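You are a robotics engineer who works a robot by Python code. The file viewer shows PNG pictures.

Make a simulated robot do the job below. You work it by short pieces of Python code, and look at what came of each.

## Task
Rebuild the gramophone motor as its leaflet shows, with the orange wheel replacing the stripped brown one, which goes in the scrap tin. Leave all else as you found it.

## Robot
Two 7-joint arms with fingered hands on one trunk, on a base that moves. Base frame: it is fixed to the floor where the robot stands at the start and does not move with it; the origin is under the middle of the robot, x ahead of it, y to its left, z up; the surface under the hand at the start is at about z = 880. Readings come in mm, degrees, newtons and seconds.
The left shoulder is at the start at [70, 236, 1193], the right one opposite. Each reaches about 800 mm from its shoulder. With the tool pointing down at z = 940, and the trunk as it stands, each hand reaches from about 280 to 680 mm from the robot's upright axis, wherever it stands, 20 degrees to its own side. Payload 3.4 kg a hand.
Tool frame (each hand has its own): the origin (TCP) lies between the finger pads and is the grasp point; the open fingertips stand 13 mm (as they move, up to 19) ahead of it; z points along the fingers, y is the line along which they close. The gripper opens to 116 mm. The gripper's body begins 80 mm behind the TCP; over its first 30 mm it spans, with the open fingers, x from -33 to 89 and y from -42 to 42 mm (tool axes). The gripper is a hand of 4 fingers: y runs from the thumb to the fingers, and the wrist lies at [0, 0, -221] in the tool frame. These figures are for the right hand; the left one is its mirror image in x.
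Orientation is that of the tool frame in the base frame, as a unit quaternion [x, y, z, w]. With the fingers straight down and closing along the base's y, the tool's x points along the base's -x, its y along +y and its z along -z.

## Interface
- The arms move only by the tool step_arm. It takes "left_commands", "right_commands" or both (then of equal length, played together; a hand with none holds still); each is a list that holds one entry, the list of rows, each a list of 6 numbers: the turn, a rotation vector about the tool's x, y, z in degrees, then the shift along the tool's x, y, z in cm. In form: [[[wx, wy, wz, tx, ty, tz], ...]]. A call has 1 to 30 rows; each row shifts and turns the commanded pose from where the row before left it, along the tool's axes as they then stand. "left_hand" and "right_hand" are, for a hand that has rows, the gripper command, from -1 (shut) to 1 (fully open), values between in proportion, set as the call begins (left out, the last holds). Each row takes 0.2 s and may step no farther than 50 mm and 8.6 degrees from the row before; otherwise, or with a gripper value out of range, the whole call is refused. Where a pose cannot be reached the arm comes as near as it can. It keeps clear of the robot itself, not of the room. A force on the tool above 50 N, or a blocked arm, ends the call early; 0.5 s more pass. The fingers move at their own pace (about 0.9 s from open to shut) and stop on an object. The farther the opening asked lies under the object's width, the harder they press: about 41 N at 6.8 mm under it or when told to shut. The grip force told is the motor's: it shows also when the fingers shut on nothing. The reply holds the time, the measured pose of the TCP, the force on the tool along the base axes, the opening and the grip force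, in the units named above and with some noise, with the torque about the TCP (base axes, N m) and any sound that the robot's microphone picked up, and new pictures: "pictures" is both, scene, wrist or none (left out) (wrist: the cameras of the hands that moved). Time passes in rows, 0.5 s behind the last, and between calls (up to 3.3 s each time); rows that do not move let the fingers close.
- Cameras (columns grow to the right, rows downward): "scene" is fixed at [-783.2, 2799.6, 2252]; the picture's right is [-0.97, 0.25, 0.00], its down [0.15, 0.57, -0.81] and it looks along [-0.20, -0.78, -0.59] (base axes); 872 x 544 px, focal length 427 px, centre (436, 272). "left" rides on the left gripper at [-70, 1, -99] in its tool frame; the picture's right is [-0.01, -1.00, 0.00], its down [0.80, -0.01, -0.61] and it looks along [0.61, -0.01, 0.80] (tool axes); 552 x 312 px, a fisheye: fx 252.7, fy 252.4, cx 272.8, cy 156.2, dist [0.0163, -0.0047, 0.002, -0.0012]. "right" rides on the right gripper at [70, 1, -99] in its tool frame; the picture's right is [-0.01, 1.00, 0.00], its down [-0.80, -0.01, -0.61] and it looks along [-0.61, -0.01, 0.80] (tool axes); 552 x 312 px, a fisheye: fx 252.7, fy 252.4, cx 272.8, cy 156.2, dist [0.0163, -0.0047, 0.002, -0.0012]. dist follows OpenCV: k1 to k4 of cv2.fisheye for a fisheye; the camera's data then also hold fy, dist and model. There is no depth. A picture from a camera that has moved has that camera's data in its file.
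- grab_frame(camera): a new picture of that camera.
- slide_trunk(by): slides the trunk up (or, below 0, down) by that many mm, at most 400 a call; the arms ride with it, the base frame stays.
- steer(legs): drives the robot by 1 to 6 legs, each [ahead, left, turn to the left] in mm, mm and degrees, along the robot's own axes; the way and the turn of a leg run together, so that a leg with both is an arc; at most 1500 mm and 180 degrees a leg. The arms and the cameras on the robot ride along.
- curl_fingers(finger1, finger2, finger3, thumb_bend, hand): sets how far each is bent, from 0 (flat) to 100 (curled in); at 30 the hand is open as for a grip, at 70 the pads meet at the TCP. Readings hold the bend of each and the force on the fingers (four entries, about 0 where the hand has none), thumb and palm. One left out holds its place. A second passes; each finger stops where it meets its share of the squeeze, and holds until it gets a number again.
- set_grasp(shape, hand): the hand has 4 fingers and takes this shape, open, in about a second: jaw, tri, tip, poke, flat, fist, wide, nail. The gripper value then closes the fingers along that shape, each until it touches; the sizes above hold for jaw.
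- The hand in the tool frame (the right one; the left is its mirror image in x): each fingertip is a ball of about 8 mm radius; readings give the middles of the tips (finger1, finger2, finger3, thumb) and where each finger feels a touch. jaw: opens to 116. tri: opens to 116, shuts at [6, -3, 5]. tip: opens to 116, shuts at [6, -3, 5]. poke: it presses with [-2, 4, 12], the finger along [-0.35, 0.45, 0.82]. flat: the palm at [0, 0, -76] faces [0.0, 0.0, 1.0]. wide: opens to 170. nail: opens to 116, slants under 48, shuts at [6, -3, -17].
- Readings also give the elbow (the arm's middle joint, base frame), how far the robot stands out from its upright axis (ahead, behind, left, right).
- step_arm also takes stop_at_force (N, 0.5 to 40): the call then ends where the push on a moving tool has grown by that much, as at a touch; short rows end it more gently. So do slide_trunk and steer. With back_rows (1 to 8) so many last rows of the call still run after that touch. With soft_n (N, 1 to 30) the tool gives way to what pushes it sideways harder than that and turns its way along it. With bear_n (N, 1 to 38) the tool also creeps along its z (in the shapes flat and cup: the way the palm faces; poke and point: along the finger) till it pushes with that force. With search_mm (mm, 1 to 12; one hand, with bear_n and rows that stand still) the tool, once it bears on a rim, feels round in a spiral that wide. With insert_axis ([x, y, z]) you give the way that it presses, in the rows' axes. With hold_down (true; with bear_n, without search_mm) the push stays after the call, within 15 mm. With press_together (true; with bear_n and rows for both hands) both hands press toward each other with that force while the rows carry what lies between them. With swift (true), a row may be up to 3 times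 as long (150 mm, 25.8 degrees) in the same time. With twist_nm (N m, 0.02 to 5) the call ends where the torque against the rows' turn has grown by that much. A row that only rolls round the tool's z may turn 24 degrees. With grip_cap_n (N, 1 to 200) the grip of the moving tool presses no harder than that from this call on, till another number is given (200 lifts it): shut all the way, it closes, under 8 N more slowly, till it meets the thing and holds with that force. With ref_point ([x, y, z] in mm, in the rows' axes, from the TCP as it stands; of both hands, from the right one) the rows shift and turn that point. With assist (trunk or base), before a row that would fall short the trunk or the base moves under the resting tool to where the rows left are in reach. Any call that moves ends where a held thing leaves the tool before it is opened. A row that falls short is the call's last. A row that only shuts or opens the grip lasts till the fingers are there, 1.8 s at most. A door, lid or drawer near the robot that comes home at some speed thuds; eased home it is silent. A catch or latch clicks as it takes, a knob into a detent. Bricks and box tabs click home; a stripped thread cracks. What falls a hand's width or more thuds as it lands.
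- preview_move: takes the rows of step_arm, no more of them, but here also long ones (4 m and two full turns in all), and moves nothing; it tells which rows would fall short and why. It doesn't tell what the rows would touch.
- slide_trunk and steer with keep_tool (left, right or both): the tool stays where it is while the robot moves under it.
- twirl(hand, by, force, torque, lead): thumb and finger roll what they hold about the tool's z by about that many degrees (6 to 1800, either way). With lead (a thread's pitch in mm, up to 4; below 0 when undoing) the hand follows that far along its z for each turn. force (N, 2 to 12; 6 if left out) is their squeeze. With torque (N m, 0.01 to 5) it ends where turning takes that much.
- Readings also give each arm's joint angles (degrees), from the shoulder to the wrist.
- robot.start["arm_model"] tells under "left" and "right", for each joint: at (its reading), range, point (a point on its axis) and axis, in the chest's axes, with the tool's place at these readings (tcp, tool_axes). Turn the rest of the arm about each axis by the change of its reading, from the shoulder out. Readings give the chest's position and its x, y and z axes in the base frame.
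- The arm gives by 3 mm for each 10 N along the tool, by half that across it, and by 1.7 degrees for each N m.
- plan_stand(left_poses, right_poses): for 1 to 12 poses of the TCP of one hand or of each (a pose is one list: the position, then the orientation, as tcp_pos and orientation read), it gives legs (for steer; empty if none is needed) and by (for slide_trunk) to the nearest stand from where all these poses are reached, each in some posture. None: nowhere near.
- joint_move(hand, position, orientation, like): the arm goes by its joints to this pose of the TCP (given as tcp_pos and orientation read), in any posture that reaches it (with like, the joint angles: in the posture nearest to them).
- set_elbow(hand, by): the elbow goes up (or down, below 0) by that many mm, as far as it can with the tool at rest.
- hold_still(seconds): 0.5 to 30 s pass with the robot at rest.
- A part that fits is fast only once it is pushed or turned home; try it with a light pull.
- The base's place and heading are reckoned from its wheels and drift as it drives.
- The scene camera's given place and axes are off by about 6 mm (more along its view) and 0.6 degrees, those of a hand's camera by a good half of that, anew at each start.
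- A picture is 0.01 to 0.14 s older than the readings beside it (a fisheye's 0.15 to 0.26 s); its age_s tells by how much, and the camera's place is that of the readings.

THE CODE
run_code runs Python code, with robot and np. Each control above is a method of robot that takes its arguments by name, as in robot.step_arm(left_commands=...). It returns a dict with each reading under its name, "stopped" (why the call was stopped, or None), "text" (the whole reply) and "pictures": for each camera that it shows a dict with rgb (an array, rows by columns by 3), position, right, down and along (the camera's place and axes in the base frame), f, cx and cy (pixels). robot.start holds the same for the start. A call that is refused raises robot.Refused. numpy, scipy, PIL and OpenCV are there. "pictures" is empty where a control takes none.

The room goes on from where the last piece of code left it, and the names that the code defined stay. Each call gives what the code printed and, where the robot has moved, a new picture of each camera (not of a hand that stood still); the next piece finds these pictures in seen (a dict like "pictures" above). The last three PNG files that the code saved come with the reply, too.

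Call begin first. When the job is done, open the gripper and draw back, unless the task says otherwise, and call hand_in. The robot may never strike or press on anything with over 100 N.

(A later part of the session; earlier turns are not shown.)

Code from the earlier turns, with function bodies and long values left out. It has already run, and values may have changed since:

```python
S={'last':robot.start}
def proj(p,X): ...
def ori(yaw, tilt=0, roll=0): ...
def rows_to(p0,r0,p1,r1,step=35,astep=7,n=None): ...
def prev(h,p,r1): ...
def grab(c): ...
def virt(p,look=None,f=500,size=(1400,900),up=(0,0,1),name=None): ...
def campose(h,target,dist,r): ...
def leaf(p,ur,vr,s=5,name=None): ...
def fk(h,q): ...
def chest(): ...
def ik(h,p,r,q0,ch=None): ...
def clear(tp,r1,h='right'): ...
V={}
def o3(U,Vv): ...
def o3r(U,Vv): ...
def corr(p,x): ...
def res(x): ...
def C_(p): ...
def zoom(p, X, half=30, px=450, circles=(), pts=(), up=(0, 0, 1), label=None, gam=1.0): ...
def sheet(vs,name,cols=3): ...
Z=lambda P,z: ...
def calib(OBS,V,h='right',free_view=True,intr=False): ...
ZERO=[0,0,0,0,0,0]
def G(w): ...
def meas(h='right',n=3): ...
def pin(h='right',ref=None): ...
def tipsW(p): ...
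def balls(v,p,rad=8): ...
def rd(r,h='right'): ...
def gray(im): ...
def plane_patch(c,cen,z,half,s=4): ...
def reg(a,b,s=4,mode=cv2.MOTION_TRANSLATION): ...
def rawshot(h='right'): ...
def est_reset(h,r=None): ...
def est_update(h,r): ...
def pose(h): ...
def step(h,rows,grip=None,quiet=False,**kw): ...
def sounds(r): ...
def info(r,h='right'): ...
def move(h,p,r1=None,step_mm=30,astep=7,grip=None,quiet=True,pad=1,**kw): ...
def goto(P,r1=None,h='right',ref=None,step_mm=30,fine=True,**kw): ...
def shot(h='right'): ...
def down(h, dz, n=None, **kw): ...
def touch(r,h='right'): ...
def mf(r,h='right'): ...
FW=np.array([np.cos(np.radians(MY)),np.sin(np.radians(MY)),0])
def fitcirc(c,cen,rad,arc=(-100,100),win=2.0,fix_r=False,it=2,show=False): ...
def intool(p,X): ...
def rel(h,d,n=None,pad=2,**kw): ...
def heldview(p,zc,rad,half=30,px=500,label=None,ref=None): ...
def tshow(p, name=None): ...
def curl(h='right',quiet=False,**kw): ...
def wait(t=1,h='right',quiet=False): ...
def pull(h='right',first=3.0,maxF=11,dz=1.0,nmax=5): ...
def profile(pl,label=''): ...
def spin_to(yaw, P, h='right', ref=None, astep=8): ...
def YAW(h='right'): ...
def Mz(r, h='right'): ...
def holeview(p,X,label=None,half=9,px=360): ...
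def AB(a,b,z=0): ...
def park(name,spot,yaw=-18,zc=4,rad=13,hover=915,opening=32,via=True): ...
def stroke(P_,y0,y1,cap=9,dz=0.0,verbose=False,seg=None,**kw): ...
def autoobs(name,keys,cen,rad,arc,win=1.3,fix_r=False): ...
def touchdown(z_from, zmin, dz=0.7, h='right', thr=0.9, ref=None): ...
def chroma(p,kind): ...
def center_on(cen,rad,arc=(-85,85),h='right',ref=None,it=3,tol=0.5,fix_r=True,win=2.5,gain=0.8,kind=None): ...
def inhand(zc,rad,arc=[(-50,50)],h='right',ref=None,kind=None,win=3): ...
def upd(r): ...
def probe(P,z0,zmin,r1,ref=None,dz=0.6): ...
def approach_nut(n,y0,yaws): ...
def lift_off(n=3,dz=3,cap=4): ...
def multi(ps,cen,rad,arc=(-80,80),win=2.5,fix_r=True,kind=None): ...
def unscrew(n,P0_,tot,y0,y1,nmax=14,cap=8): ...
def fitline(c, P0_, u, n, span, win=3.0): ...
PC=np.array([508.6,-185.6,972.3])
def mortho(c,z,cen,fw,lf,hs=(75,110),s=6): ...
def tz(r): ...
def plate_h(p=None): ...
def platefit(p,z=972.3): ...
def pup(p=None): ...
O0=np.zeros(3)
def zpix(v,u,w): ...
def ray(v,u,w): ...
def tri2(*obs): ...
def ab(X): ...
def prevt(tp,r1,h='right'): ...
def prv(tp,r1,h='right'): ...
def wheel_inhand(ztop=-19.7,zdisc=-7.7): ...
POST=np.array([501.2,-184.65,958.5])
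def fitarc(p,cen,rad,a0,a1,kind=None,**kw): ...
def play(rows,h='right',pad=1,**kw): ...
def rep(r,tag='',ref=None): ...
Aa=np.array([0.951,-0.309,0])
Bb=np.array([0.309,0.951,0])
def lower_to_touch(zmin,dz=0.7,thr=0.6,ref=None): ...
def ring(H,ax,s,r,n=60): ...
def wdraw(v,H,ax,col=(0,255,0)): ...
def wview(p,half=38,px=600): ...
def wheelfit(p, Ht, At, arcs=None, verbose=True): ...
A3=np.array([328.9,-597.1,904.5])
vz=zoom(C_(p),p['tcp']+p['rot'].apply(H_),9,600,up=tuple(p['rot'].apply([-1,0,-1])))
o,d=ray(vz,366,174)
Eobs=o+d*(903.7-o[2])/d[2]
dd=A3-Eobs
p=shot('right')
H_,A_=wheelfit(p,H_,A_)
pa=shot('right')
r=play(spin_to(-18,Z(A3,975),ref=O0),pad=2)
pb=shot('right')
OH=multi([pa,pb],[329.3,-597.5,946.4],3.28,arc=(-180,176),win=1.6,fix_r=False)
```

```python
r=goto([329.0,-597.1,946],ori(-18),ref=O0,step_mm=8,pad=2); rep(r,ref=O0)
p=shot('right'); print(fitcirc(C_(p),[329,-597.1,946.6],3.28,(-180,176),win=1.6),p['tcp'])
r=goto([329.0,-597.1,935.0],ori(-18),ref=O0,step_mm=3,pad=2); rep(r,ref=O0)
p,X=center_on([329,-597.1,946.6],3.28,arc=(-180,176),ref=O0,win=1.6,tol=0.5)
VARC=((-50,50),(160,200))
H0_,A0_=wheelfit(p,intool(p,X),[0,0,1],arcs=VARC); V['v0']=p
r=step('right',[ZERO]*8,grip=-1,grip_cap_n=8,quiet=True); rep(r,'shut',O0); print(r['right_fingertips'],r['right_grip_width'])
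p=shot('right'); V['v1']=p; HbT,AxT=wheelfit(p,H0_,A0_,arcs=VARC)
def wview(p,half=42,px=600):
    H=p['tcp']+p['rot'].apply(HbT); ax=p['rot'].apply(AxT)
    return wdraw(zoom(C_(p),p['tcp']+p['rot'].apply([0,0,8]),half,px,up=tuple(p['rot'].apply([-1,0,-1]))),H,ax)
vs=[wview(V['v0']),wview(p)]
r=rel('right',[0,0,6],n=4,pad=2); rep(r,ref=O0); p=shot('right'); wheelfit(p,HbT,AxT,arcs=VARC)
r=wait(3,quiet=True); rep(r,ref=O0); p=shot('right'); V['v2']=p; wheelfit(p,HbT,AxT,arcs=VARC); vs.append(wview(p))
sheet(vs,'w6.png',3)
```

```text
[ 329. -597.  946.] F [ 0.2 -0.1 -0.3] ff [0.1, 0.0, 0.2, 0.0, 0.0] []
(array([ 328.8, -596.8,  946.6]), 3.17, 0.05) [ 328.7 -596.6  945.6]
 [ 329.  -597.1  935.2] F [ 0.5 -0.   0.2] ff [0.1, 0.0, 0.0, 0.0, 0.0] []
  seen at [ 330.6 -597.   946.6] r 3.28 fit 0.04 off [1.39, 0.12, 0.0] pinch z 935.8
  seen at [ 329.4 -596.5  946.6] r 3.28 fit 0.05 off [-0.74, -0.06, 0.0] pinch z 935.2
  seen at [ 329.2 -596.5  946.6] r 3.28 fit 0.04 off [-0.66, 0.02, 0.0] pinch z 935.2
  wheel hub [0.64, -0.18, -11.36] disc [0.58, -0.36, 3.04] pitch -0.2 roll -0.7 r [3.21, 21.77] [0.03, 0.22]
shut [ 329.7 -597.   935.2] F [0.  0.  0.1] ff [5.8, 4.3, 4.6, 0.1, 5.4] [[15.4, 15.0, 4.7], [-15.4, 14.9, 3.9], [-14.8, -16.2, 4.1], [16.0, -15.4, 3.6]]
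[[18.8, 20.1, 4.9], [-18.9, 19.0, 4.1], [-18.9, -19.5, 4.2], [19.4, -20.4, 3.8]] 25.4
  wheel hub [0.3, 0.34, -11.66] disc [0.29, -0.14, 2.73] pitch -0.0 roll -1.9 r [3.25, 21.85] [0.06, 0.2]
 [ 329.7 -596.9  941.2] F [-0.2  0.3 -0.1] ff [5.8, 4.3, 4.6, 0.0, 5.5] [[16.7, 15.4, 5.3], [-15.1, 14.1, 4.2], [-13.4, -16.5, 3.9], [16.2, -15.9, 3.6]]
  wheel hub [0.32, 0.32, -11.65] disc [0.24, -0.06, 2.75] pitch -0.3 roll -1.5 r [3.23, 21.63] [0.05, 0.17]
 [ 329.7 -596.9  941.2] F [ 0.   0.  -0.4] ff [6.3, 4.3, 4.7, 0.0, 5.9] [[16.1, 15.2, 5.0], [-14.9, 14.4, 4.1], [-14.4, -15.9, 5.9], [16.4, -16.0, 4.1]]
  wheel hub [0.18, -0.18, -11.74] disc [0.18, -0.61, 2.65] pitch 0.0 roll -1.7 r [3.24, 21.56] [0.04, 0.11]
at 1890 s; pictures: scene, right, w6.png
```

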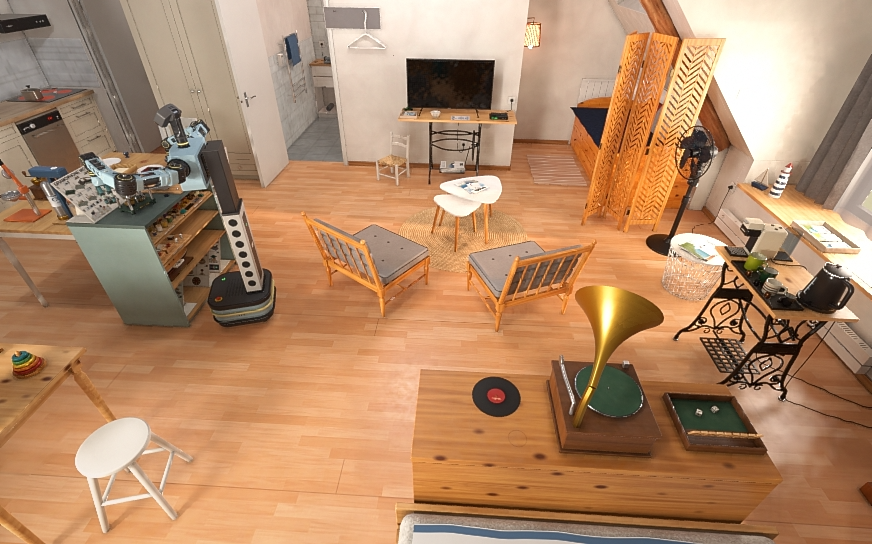

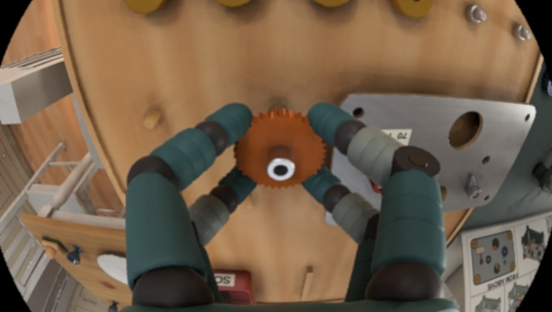

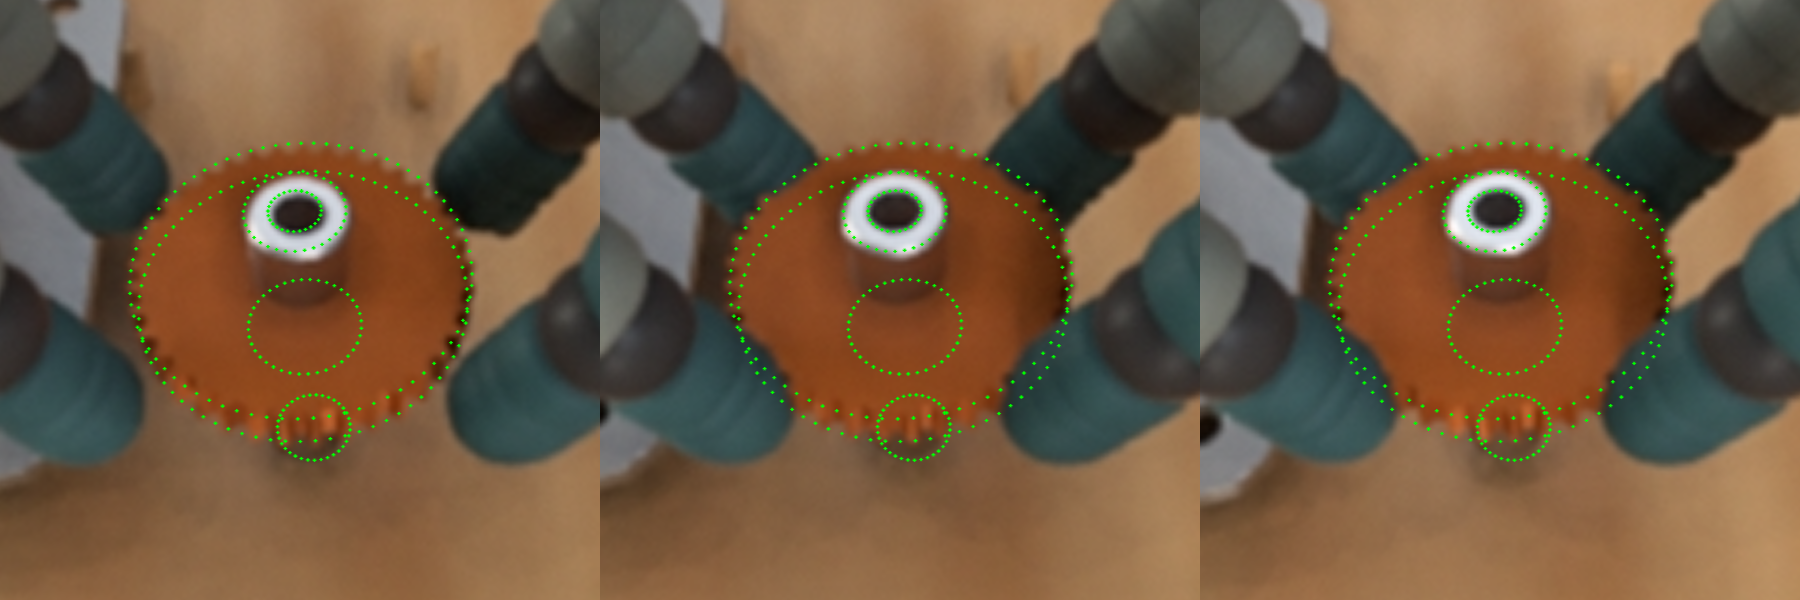

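```python
VARC=((-28,28),(72,108),(158,202),(252,288))
for k in ('v0','v1','v2'): wheelfit(V[k],HbT,AxT,arcs=VARC)
r=rel('right',[0,0,20],n=5,pad=1); rep(r,ref=O0)
p=shot('right'); HbT,AxT=wheelfit(p,HbT,AxT,arcs=VARC); pa=p
r=rel('right',20*Aa-30*Bb,n=2,pad=0); r=rel('right',-20*Aa+30*Bb,n=2,pad=1); rep(r,ref=O0)
r=play(spin_to(-90,[329.5,-597,962],ref=O0,astep=8),pad=2); rep(r,ref=O0)
p=shot('right'); HbT,AxT=wheelfit(p,HbT,AxT,arcs=VARC); V['v3']=p
def endview(p,half=14,px=500,pts=()):
    H=p['tcp']+p['rot'].apply(HbT); ax=p['rot'].apply(AxT)
    v=zoom(C_(p),H+57.5*ax,half,px,up=tuple(p['rot'].apply([-1,0,-1])),pts=pts,gam=0.8); v['im']=wdraw(v,H,ax); return v
sheet([wview(p,px=500),endview(pa),endview(p)],'w7.png',3)
```

```text
wheel hub [0.59, -0.17, -11.39] disc [0.84, -0.05, 3.0] pitch 1.0 roll 0.5 r [3.23, 22.33] [0.05, 0.18]
  wheel hub [0.25, 0.3, -11.7] disc [0.32, -0.02, 2.69] pitch 0.3 roll -1.3 r [3.26, 22.06] [0.07, 0.2]
  wheel hub [0.14, -0.2, -11.77] disc [0.28, -0.45, 2.62] pitch 0.6 roll -1.0 r [3.25, 21.89] [0.04, 0.2]
 [ 329.7 -596.8  961.1] F [-0.1 -0.5 -0.7] ff [6.4, 4.5, 5.0, 0.0, 5.9] [[15.6, 15.3, 5.0], [-14.9, 14.8, 4.1], [-14.1, -16.1, 5.8], [15.9, -15.6, 4.4]]
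  wheel hub [0.23, -0.24, -11.7] disc [0.64, -0.03, 2.69] pitch 1.6 roll 0.9 r [3.26, 22.3] [0.04, 0.19]
 [ 329.7 -596.8  961. ] F [ 0.3 -0.3 -0.5] ff [6.1, 4.9, 5.5, 0.0, 6.7] [[17.0, 13.5, 5.7], [-14.5, 14.4, 4.4], [-13.7, -16.3, 5.1], [14.8, -16.0, 5.6]]
 [ 329.5 -596.9  962.1] F [-0.2 -0.1 -0.9] ff [6.5, 5.2, 5.7, 0.0, 7.1] [[16.2, 14.1, 4.7], [-14.7, 14.9, 3.3], [-14.2, -15.8, 4.7], [14.9, -15.6, 3.3]]
  wheel hub [0.26, 0.39, -11.69] disc [0.73, -0.0, 2.69] pitch 1.9 roll -1.6 r [3.34, 22.22] [0.04, 0.08]
at 1898 s; pictures: scene, right, w7.png
```

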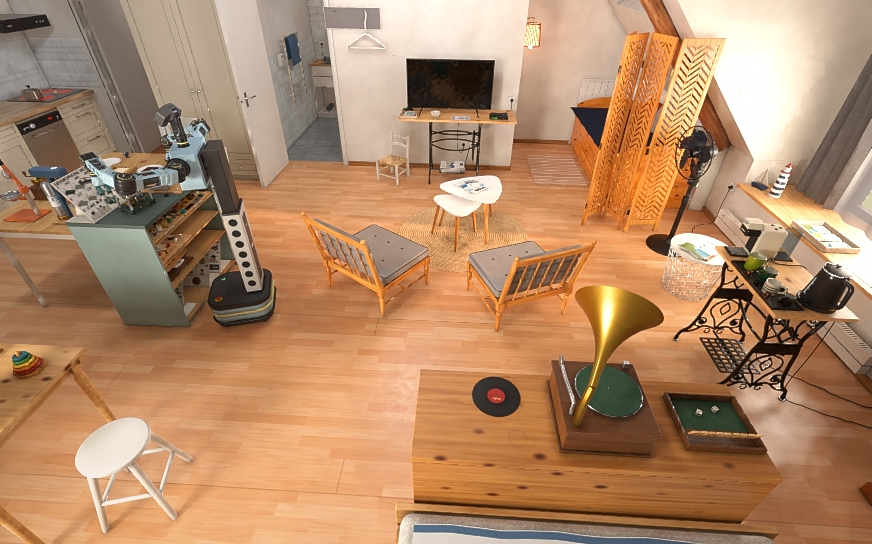

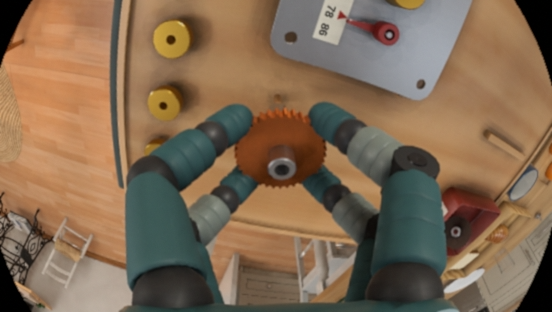

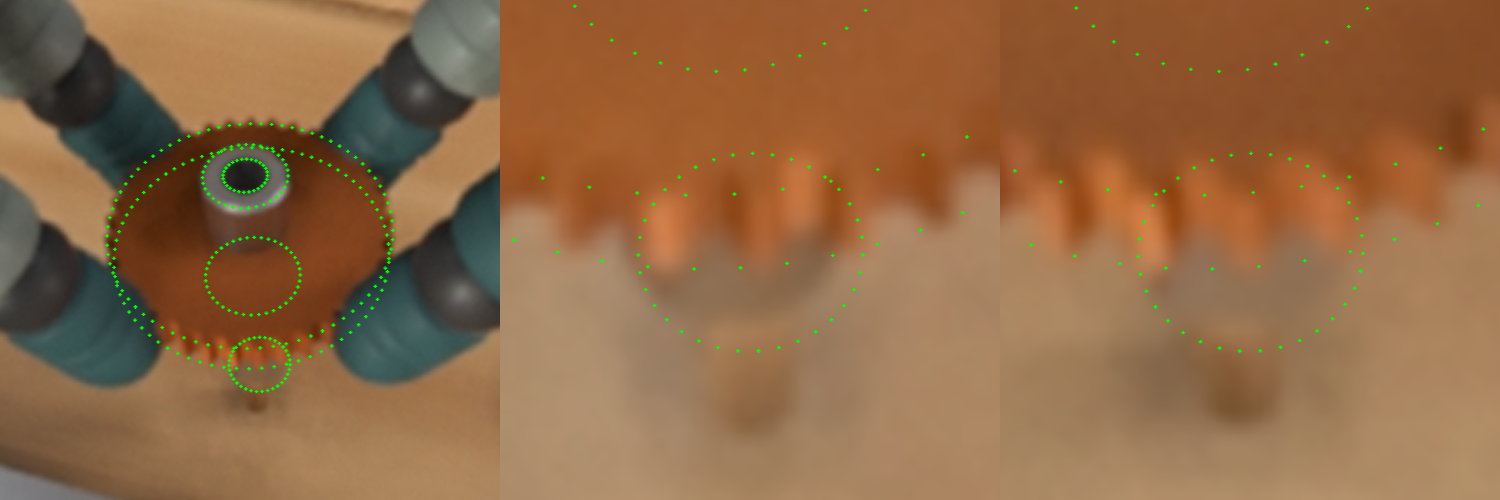

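```python
r=goto([335,-585,990],ref=O0,step_mm=10,pad=0,fine=False)
r=goto([400,-420,1005],ref=O0,step_mm=16,pad=0,fine=False); rep(r,ref=O0)
r=goto([455,-300,1062],ref=O0,step_mm=16,pad=0,fine=False)
r=goto(Z(POST,1062),ref=O0,step_mm=16,pad=1,fine=False); rep(r,ref=O0)
PE=np.array([0.6,-0.3,45.8])
r=goto(Z(POST,972),ori(-90),ref=PE,step_mm=7,pad=2); rep(r,ref=PE); print(r['right_joint angles'])
p=shot('right'); V['v4']=p; HbT,AxT=wheelfit(p,HbT,AxT,arcs=VARC)
c=C_(p); print(fitcirc(c,[532.9,-180.2,968],3.3,(-180,176),win=1.5))
v=zoom(c,Z(POST,962),16,700,up=(0,-1,1),pts=[POST,Z(POST,950)],gam=0.7); EV=v
sheet([wview(p,px=700),wdraw(v,p['tcp']+p['rot'].apply(HbT),p['rot'].apply(AxT)),v['im']],'w8.png',3)
```

```text
[ 400. -420. 1005.] F [0.8 0.  0.2] ff [6.7, 4.8, 6.0, 0.0, 7.2] [[15.7, 15.2, 5.0], [-13.8, 14.3, 3.9], [-13.8, -16.0, 5.7], [15.4, -15.9, 4.5]]
 [ 501.1 -184.7 1061.7] F [-0.3  0.9 -0.2] ff [7.1, 4.6, 5.8, 0.1, 6.4] [[15.6, 14.7, 3.5], [-13.9, 13.9, 3.9], [-14.1, -15.5, 4.7], [15.9, -16.1, 3.7]]
 [ 501.3 -184.7  971.8] F [-0.1  0.  -0.5] ff [7.2, 4.6, 6.4, 0.1, 6.8] [[15.4, 14.6, 5.1], [-13.9, 13.8, 4.4], [-13.4, -15.3, 4.1], [15.8, -16.1, 4.7]]
[74.0, 42.6, -70.9, 96.0, 78.8, -98.8, 50.6]
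  wheel hub [0.65, -0.09, -11.34] disc [0.58, -0.31, 3.06] pitch -0.3 roll -0.9 r [3.34, 22.31] [0.04, 0.12]
(array([ 533.6, -180.3,  968. ]), 3.44, 0.05)
at 1911 s; pictures: scene, right
```

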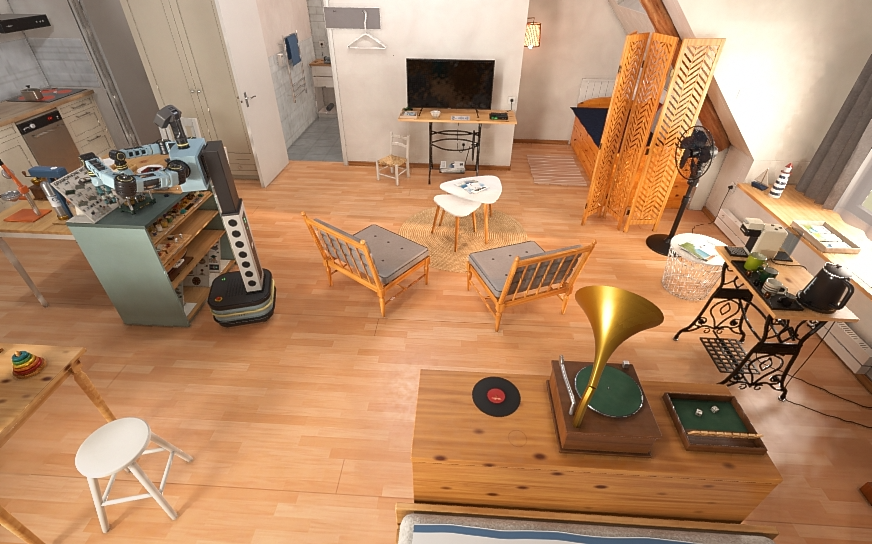

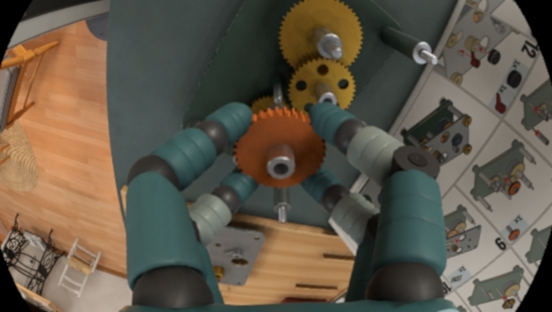

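View /workdir/runs/start0/w8.png

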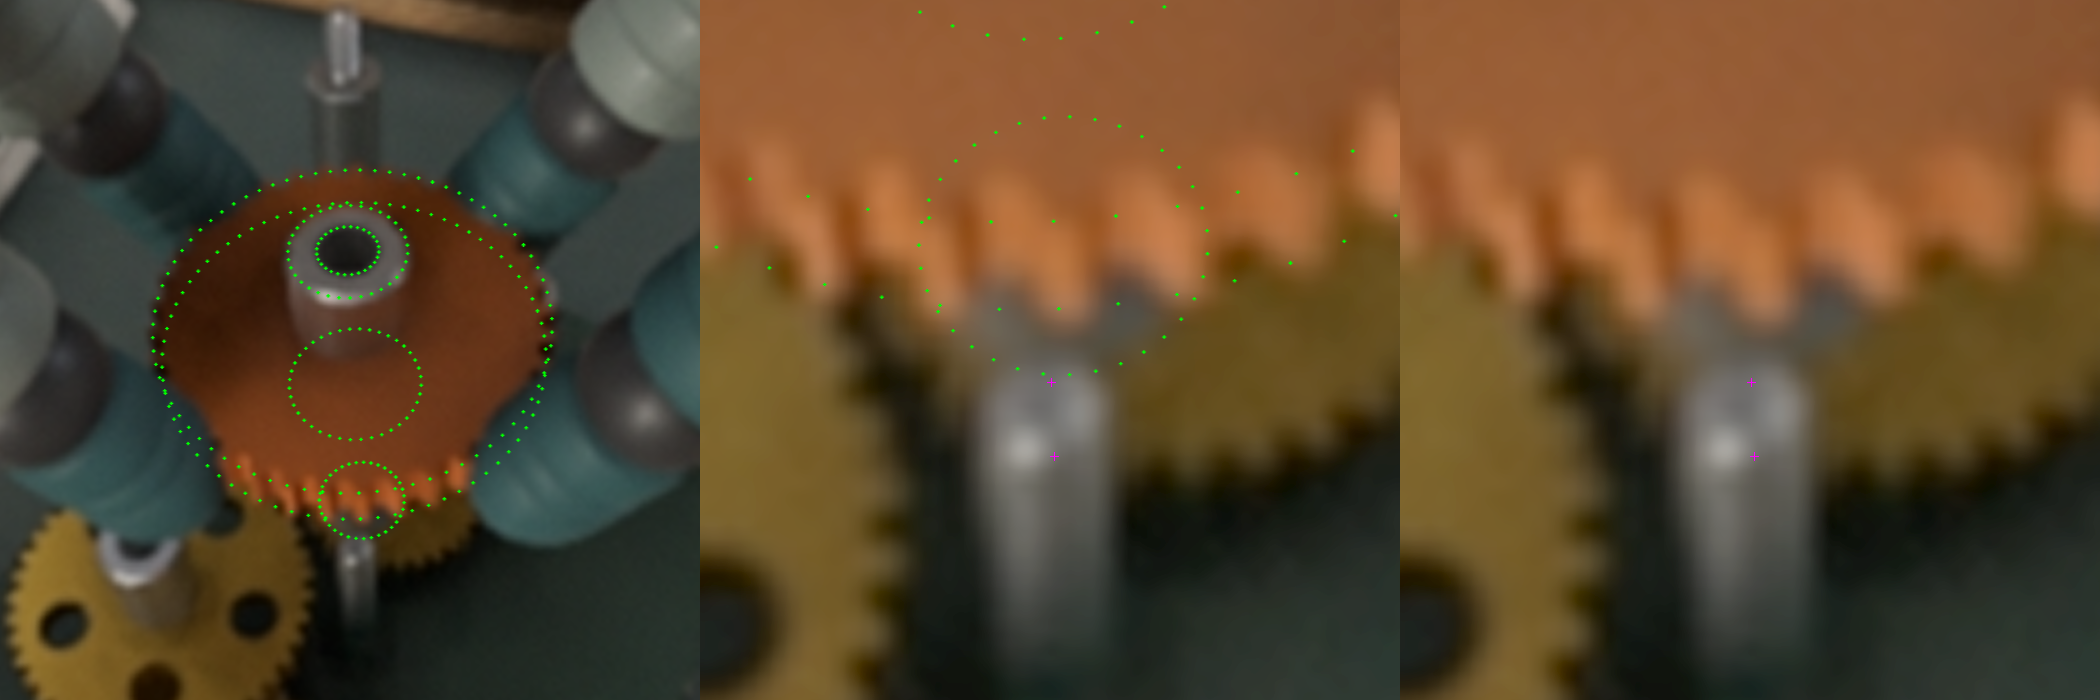

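```python
r=rel('right',[0.5,0.1,-10],n=4,pad=2); rep(r,ref=PE)
p=shot('right'); HbT,AxT=wheelfit(p,HbT,AxT,arcs=VARC)
v=zoom(C_(p),Z(POST,958),16,600,up=(0,-1,1),pts=[Z(POST,957.5),Z(POST,945)],gam=0.7); vs=[wdraw(v,p['tcp']+p['rot'].apply(HbT),p['rot'].apply(AxT))]
for k in range(11):
    r=rel('right',[0,0,-1.2],n=1,pad=2); F=mf(r); print(pin('right',PE),F,r['right_finger forces'][:5])
    if F[2]>0.9 or np.linalg.norm(F[:2])>2 or r['right_finger forces'][0]<3: break
p=shot('right'); HbT,AxT=wheelfit(p,HbT,AxT,arcs=VARC); V['v5']=p
v=zoom(C_(p),Z(POST,950),16,600,up=(0,-1,1),pts=[Z(POST,957.5),Z(POST,935)],gam=0.7); vs+=[wdraw(v,p['tcp']+p['rot'].apply(HbT),p['rot'].apply(AxT)),wview(p)]
sheet(vs,'w9.png',3)
```

```text
[ 501.9 -184.6  961.9] F [ 0.2  0.1 -0.5] ff [6.6, 4.6, 5.9, 0.0, 6.7] [[15.3, 14.7, 4.6], [-13.7, 14.0, 4.2], [-15.0, -16.2, 4.4], [16.4, -15.6, 5.4]]
  wheel hub [0.59, -0.08, -11.39] disc [0.57, -0.37, 3.01] pitch -0.1 roll -1.2 r [3.33, 22.37] [0.05, 0.12]
[ 501.8 -184.8  960.6] [ 0.1  0.2 -0.5] [6.8, 4.6, 5.7, 0.0, 6.9]
[ 501.9 -184.6  959.3] [ 0.1  0.3 -0.4] [6.5, 4.6, 4.9, 0.0, 6.8]
[ 501.9 -184.7  958. ] [ 0.1 -0.  -0.7] [6.6, 4.6, 5.1, 0.0, 6.6]
[ 502.  -184.7  956.9] [-0.3  0.2 -0.3] [6.7, 4.9, 4.9, 0.1, 7.0]
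[ 501.9 -185.1  955.7] [ 0.2 -0.2 -0.7] [7.1, 4.7, 5.2, 0.0, 7.1]
[ 502.  -185.1  954.5] [-0.5 -0.1 -0.4] [6.5, 4.7, 5.0, 0.0, 6.9]
[ 502.1 -185.2  953.3] [-0.1  0.2 -0.6] [7.0, 4.6, 5.2, 0.0, 7.2]
[ 502.1 -185.1  952.1] [-0.3  0.8 -0.2] [6.8, 4.5, 4.8, 0.0, 7.0]
[ 502.1 -185.3  950.7] [-0.1  0.9 -0.2] [6.7, 4.5, 4.8, 0.1, 7.2]
[ 502.1 -185.4  949.6] [-0.3  0.6  0. ] [7.1, 4.5, 5.1, 0.0, 7.3]
[ 502.1 -185.5  948.5] [-0.4  0.7 -0.5] [7.0, 4.5, 5.2, 0.0, 7.3]
  wheel hub [0.53, 0.02, -11.44] disc [0.5, -0.38, 2.95] pitch -0.1 roll -1.6 r [3.32, 22.39] [0.04, 0.12]
at 1928 s; pictures: scene, right, w9.png
```

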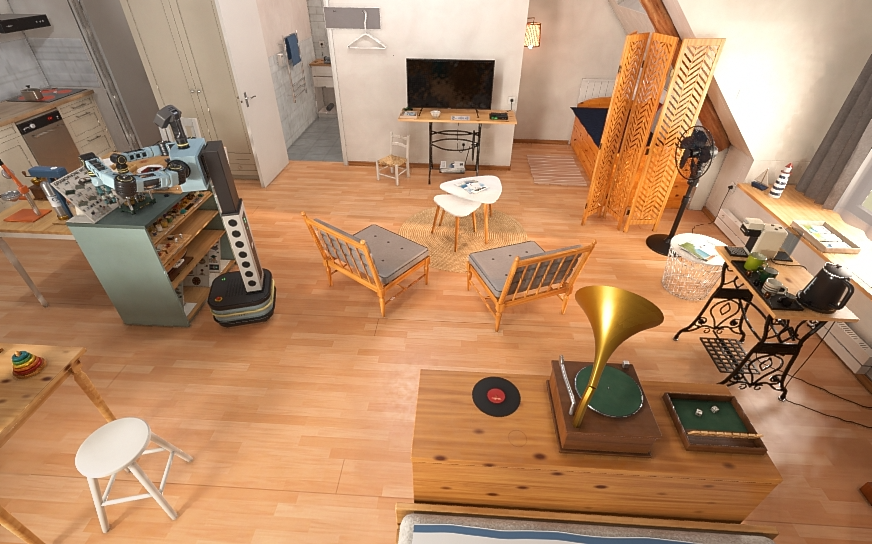

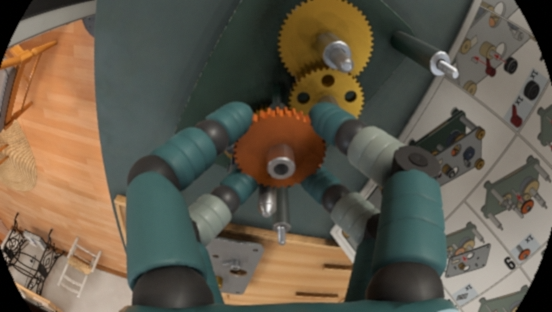

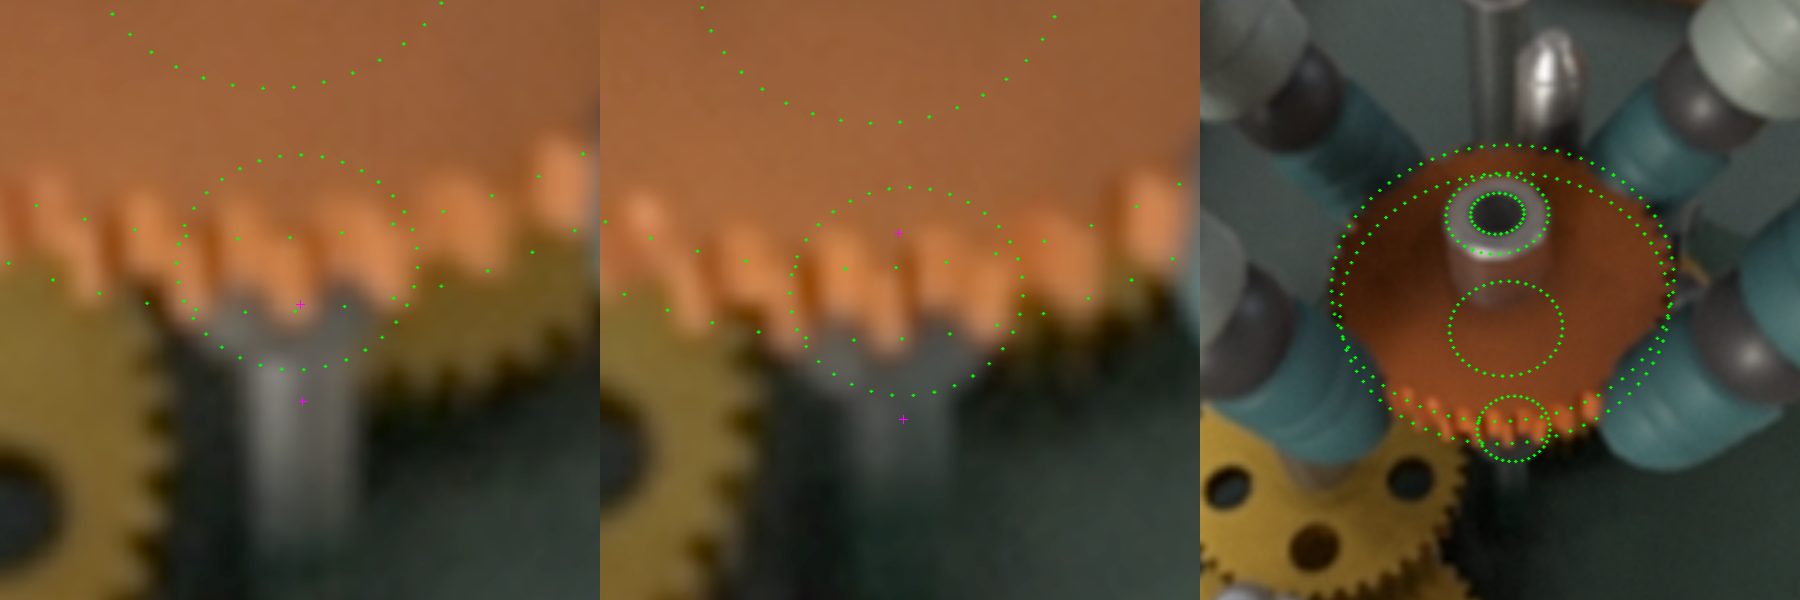

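```python
F=mf(S['last'])
while pin('right',PE)[2]>918.2:
    z=pin('right',PE)[2]; dz=min(2.5 if z>925 else 1.2,z-918.0)
    lat=np.where(np.abs(F[:2])>0.5,F[:2]*0.3,0)
    r=rel('right',[lat[0],lat[1],-dz],n=1,pad=2); F=mf(r); print(pin('right',PE),F,r['right_finger forces'][:5])
    if F[2]>1.0 or np.linalg.norm(F[:2])>2.2 or r['right_finger forces'][0]<3: break
print(r['right_touch'])
p=shot('right'); HbT,AxT=wheelfit(p,HbT,AxT,arcs=VARC); V['v6']=p
sheet([wview(p,60,800)],'w10.png',1)
```

```text
[ 502.  -185.3  946.2] [-0.1  0.3 -0.5] [7.0, 4.6, 5.3, 0.1, 7.3]
[ 501.9 -185.3  943.6] [-0.2  0.9 -0.6] [7.0, 4.6, 5.1, 0.1, 7.1]
[ 502.  -185.1  941.2] [ 0.2  0.  -0.2] [6.6, 4.9, 5.2, 0.0, 7.0]
[ 501.9 -185.3  938.5] [-0.1  0.2 -0.2] [6.7, 4.7, 5.1, 0.0, 7.0]
[ 502.  -185.3  935.9] [ 0.3 -0.1 -0.6] [6.6, 4.7, 5.2, 0.0, 7.0]
[ 501.9 -185.3  933.4] [-0.1  0.3 -0.5] [6.8, 4.6, 5.3, 0.0, 7.2]
[ 501.9 -185.3  930.8] [-0.1 -0.1 -0.4] [6.6, 4.8, 5.2, 0.0, 7.0]
[ 501.9 -185.4  928.3] [-0.2  0.1 -0.5] [7.1, 4.6, 5.5, 0.0, 7.4]
[ 501.8 -185.4  925.8] [-0.5  0.3 -0.2] [6.7, 4.8, 5.1, 0.0, 7.2]
[ 501.8 -185.5  923.2] [-0.2  0.3 -0.2] [6.6, 4.7, 5.2, 0.0, 7.2]
[ 501.7 -185.4  922. ] [-0.2  0.2  0.1] [7.1, 4.7, 5.7, 0.0, 7.3]
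[ 501.7 -185.4  921. ] [-0.6  0.6 -0.5] [6.6, 4.7, 5.2, 0.0, 7.2]
[ 501.4 -185.1  920. ] [-0.2  0.3 -0.7] [6.6, 4.5, 5.2, 0.0, 6.7]
[ 501.3 -185.2  918.8] [ 0.2  0.1 -0.3] [6.6, 4.9, 5.3, 0.1, 7.1]
[ 501.4 -185.1  918.1] [ 0.   0.1 -0.4] [6.5, 4.8, 5.1, 0.0, 7.0]
[[15.3, 15.5, 5.1], [-15.8, 14.1, 3.9], [-13.8, -14.8, 4.3], [15.8, -15.7, 3.5]]
  wheel hub [0.61, -0.17, -11.37] disc [0.79, -0.38, 3.02] pitch 0.7 roll -0.8 r [3.36, 22.81] [0.03, 0.28]
at 1947 s; pictures: scene, right, w10.png
```

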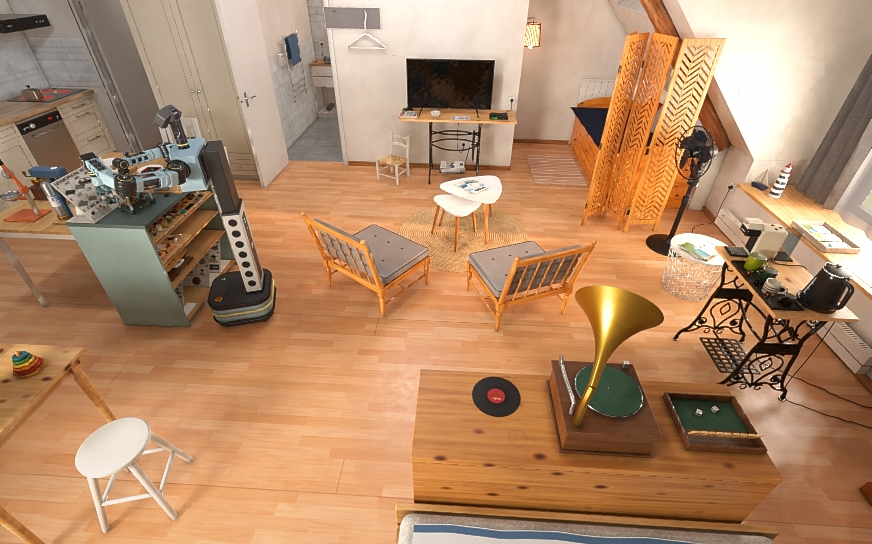

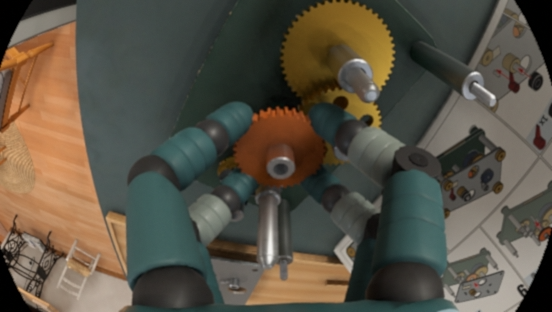

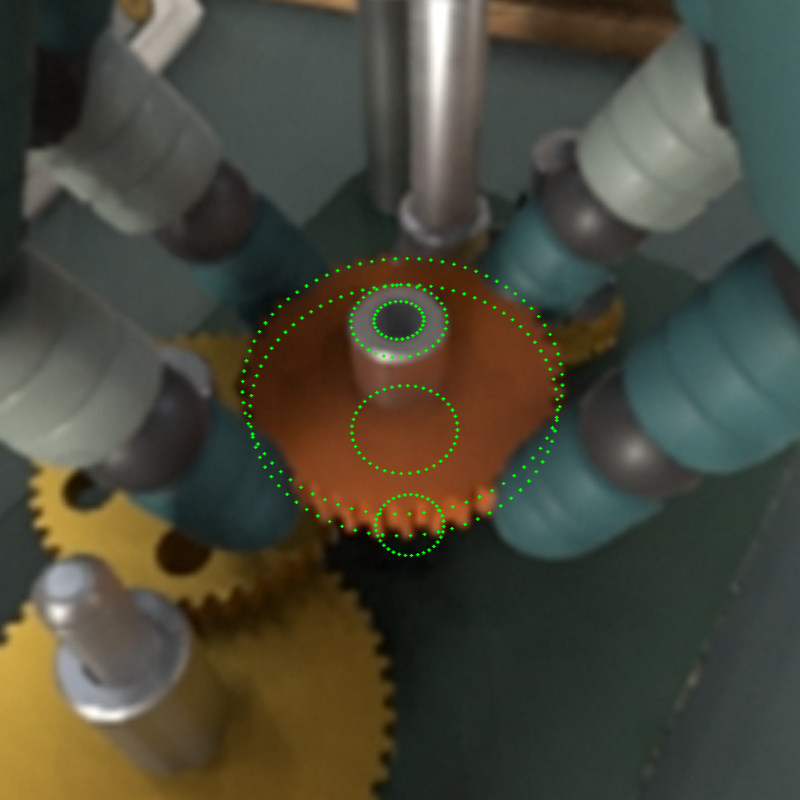

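```python
for k in range(8):
    r=rel('right',[0,0,-0.8],n=1,pad=2); F=mf(r); print(pin('right',PE),F,r['right_finger forces'][:5],tz(r))
    if F[2]>0.5 or np.linalg.norm(F[:2])>2.2: break
r=rel('right',[0,0,0.6],n=1,pad=1)
r=step('right',[ZERO]*2,grip_cap_n=2,quiet=True)
r=step('right',[ZERO]*5,grip=G(35),quiet=True); rep(r,'open',O0); print(r['right_fingertips']); print(r['text'][-150:])
p=shot('right'); V['v7']=p; c=C_(p)
H7=fitcirc(c,[501.3,-184.7,968],3.28,(-180,176),win=2.0); print(H7)
sheet([zoom(c,[501.3,-184.7,958],45,800,[((501.3,-184.7,968),6.3)],up=(0,-1,1))],'w11.png',1)
```

```text
[ 501.4 -185.2  917.3] [ 0.2  0.1 -0.4] [6.5, 4.9, 5.3, 0.0, 7.0] [4.8, 4.2, 4.3, 3.5]
[ 501.3 -185.1  916.5] [-0.1  0.  -0.7] [7.1, 4.8, 5.6, 0.1, 7.2] [4.2, 3.9, 4.4, 4.2]
[ 501.3 -185.   915.8] [-0.1  0.8  1.1] [9.0, 4.8, 5.5, 0.1, 7.2] [5.8, 4.2, 4.2, 4.4]
open [ 501.6 -185.3  962.1] F [-0.4  0.6  0.9] ff [2.2, 0.0, 0.1, 0.0, 0.0] [[18.2, 28.9, 8.5]]
[[18.7, 26.0, 4.9], [-18.7, 23.0, 4.6], [-18.2, -24.2, 5.3], [18.7, -25.0, 4.8]]
ds out: [563.0, 263.0, 507.0, 469.0]
chest position: [4.1, -0.6, 1248.7]
chest axes: [[1.0, 0.0, -0.0028], [0.0, 1.0, -0.0004], [0.0028, 0.0004, 1.0]]
(array([ 501.4, -185.3,  968. ]), 3.37, 0.04)
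at 1955 s; pictures: scene, right, w11.png
```

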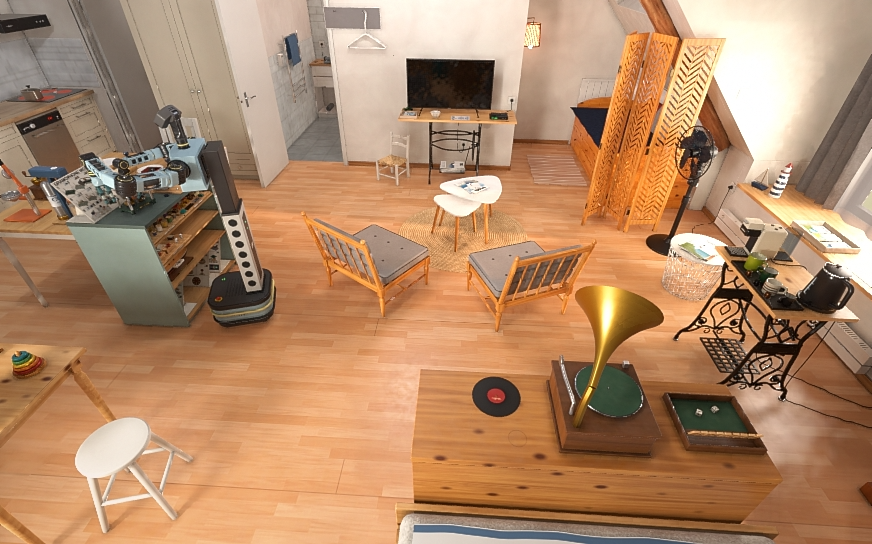

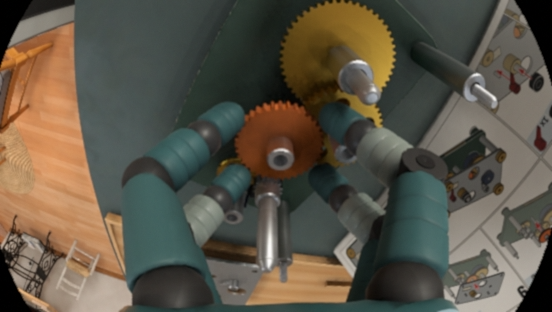

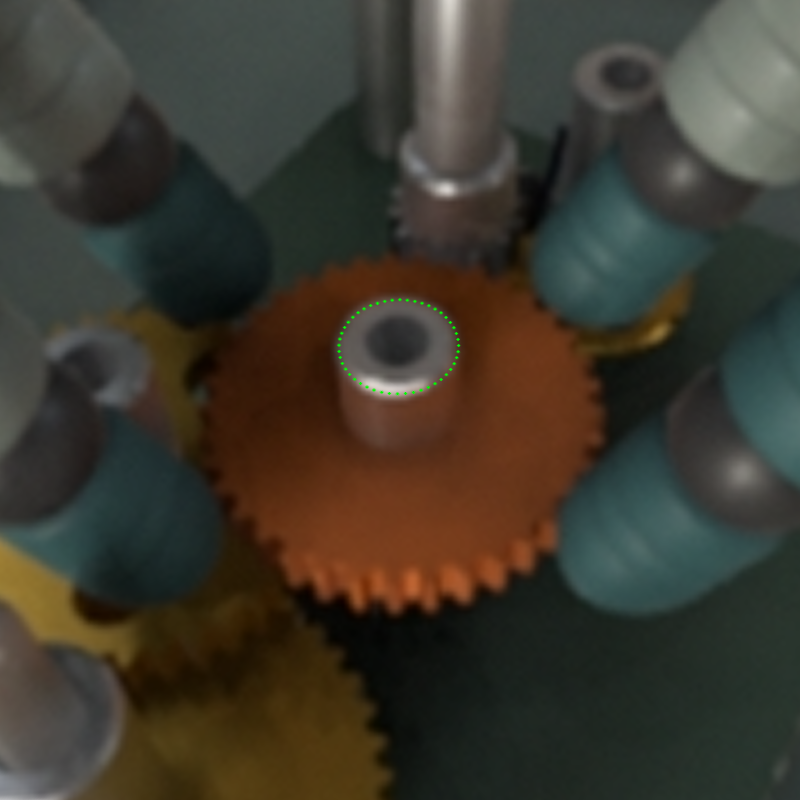

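```python
r=rel('right',[0,0,3],n=2,pad=2); rep(r,ref=O0)
r=down('right',-22,n=10,stop_at_force=2.0,quiet=True); rep(r,ref=O0)
assert not r['stopped']
r=rel('right',[0,0,55],n=6,pad=1); rep(r,ref=O0); pa=shot('right'); V['v8']=pa
r=step('right',[ZERO]*2,grip=1,quiet=True)
r3=ori(-32.55,15); tp=Z(PC,935)-112*FW
r=goto(Z(tp,1050),r3,ref=O0,step_mm=20,fine=False,pad=2); pb=shot('right'); V['v9']=pb
r=goto(tp,r3,ref=O0,step_mm=20,pad=2); pC=shot('right'); V['v10']=pC
r=goto(Z(tp,1040),r3,ref=O0,step_mm=25,fine=False,pad=1)
sheet([zoom(C_(q),[503,-186,945],55,800,gam=0.7) for q in (V['open3'],pC)],'w12.png',2)
for cen in ([501.3,-184.7,968],[532.9,-180.2,968],[473.7,-226.6,968]): multi([pa,pb],cen,3.28,arc=(-180,176),win=1.6,fix_r=False)
```

```text
[ 501.6 -185.2  965.2] F [-0.1  0.3 -0.3] ff [0.2, 0.0, 0.1, 0.0, 0.0] []
 [ 501.6 -185.2  987.1] F [0.2 0.2 0.2] ff [0.0, 0.0, 0.1, 0.1, 0.0] []
 [ 501.6 -185.3 1041.9] F [ 0.3 -0.8 -0.7] ff [0.1, 0.1, 0.0, 0.1, 0.0] []
multi [ 501.5 -183.7  967.3] [([501.5, -183.5], 3.23, 0.05), ([501.5, -183.9], 2.72, 0.1)]
multi [ 533.4 -180.   967.4] [([533.5, -179.8], 3.17, 0.05), ([533.5, -180.1], 2.71, 0.11)]
multi [ 473.4 -226.4  967.9] [([473.5, -226.0], 3.07, 0.05), ([473.5, -226.9], 2.69, 0.09)]
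at 1969 s; pictures: scene, right, w12.png
```

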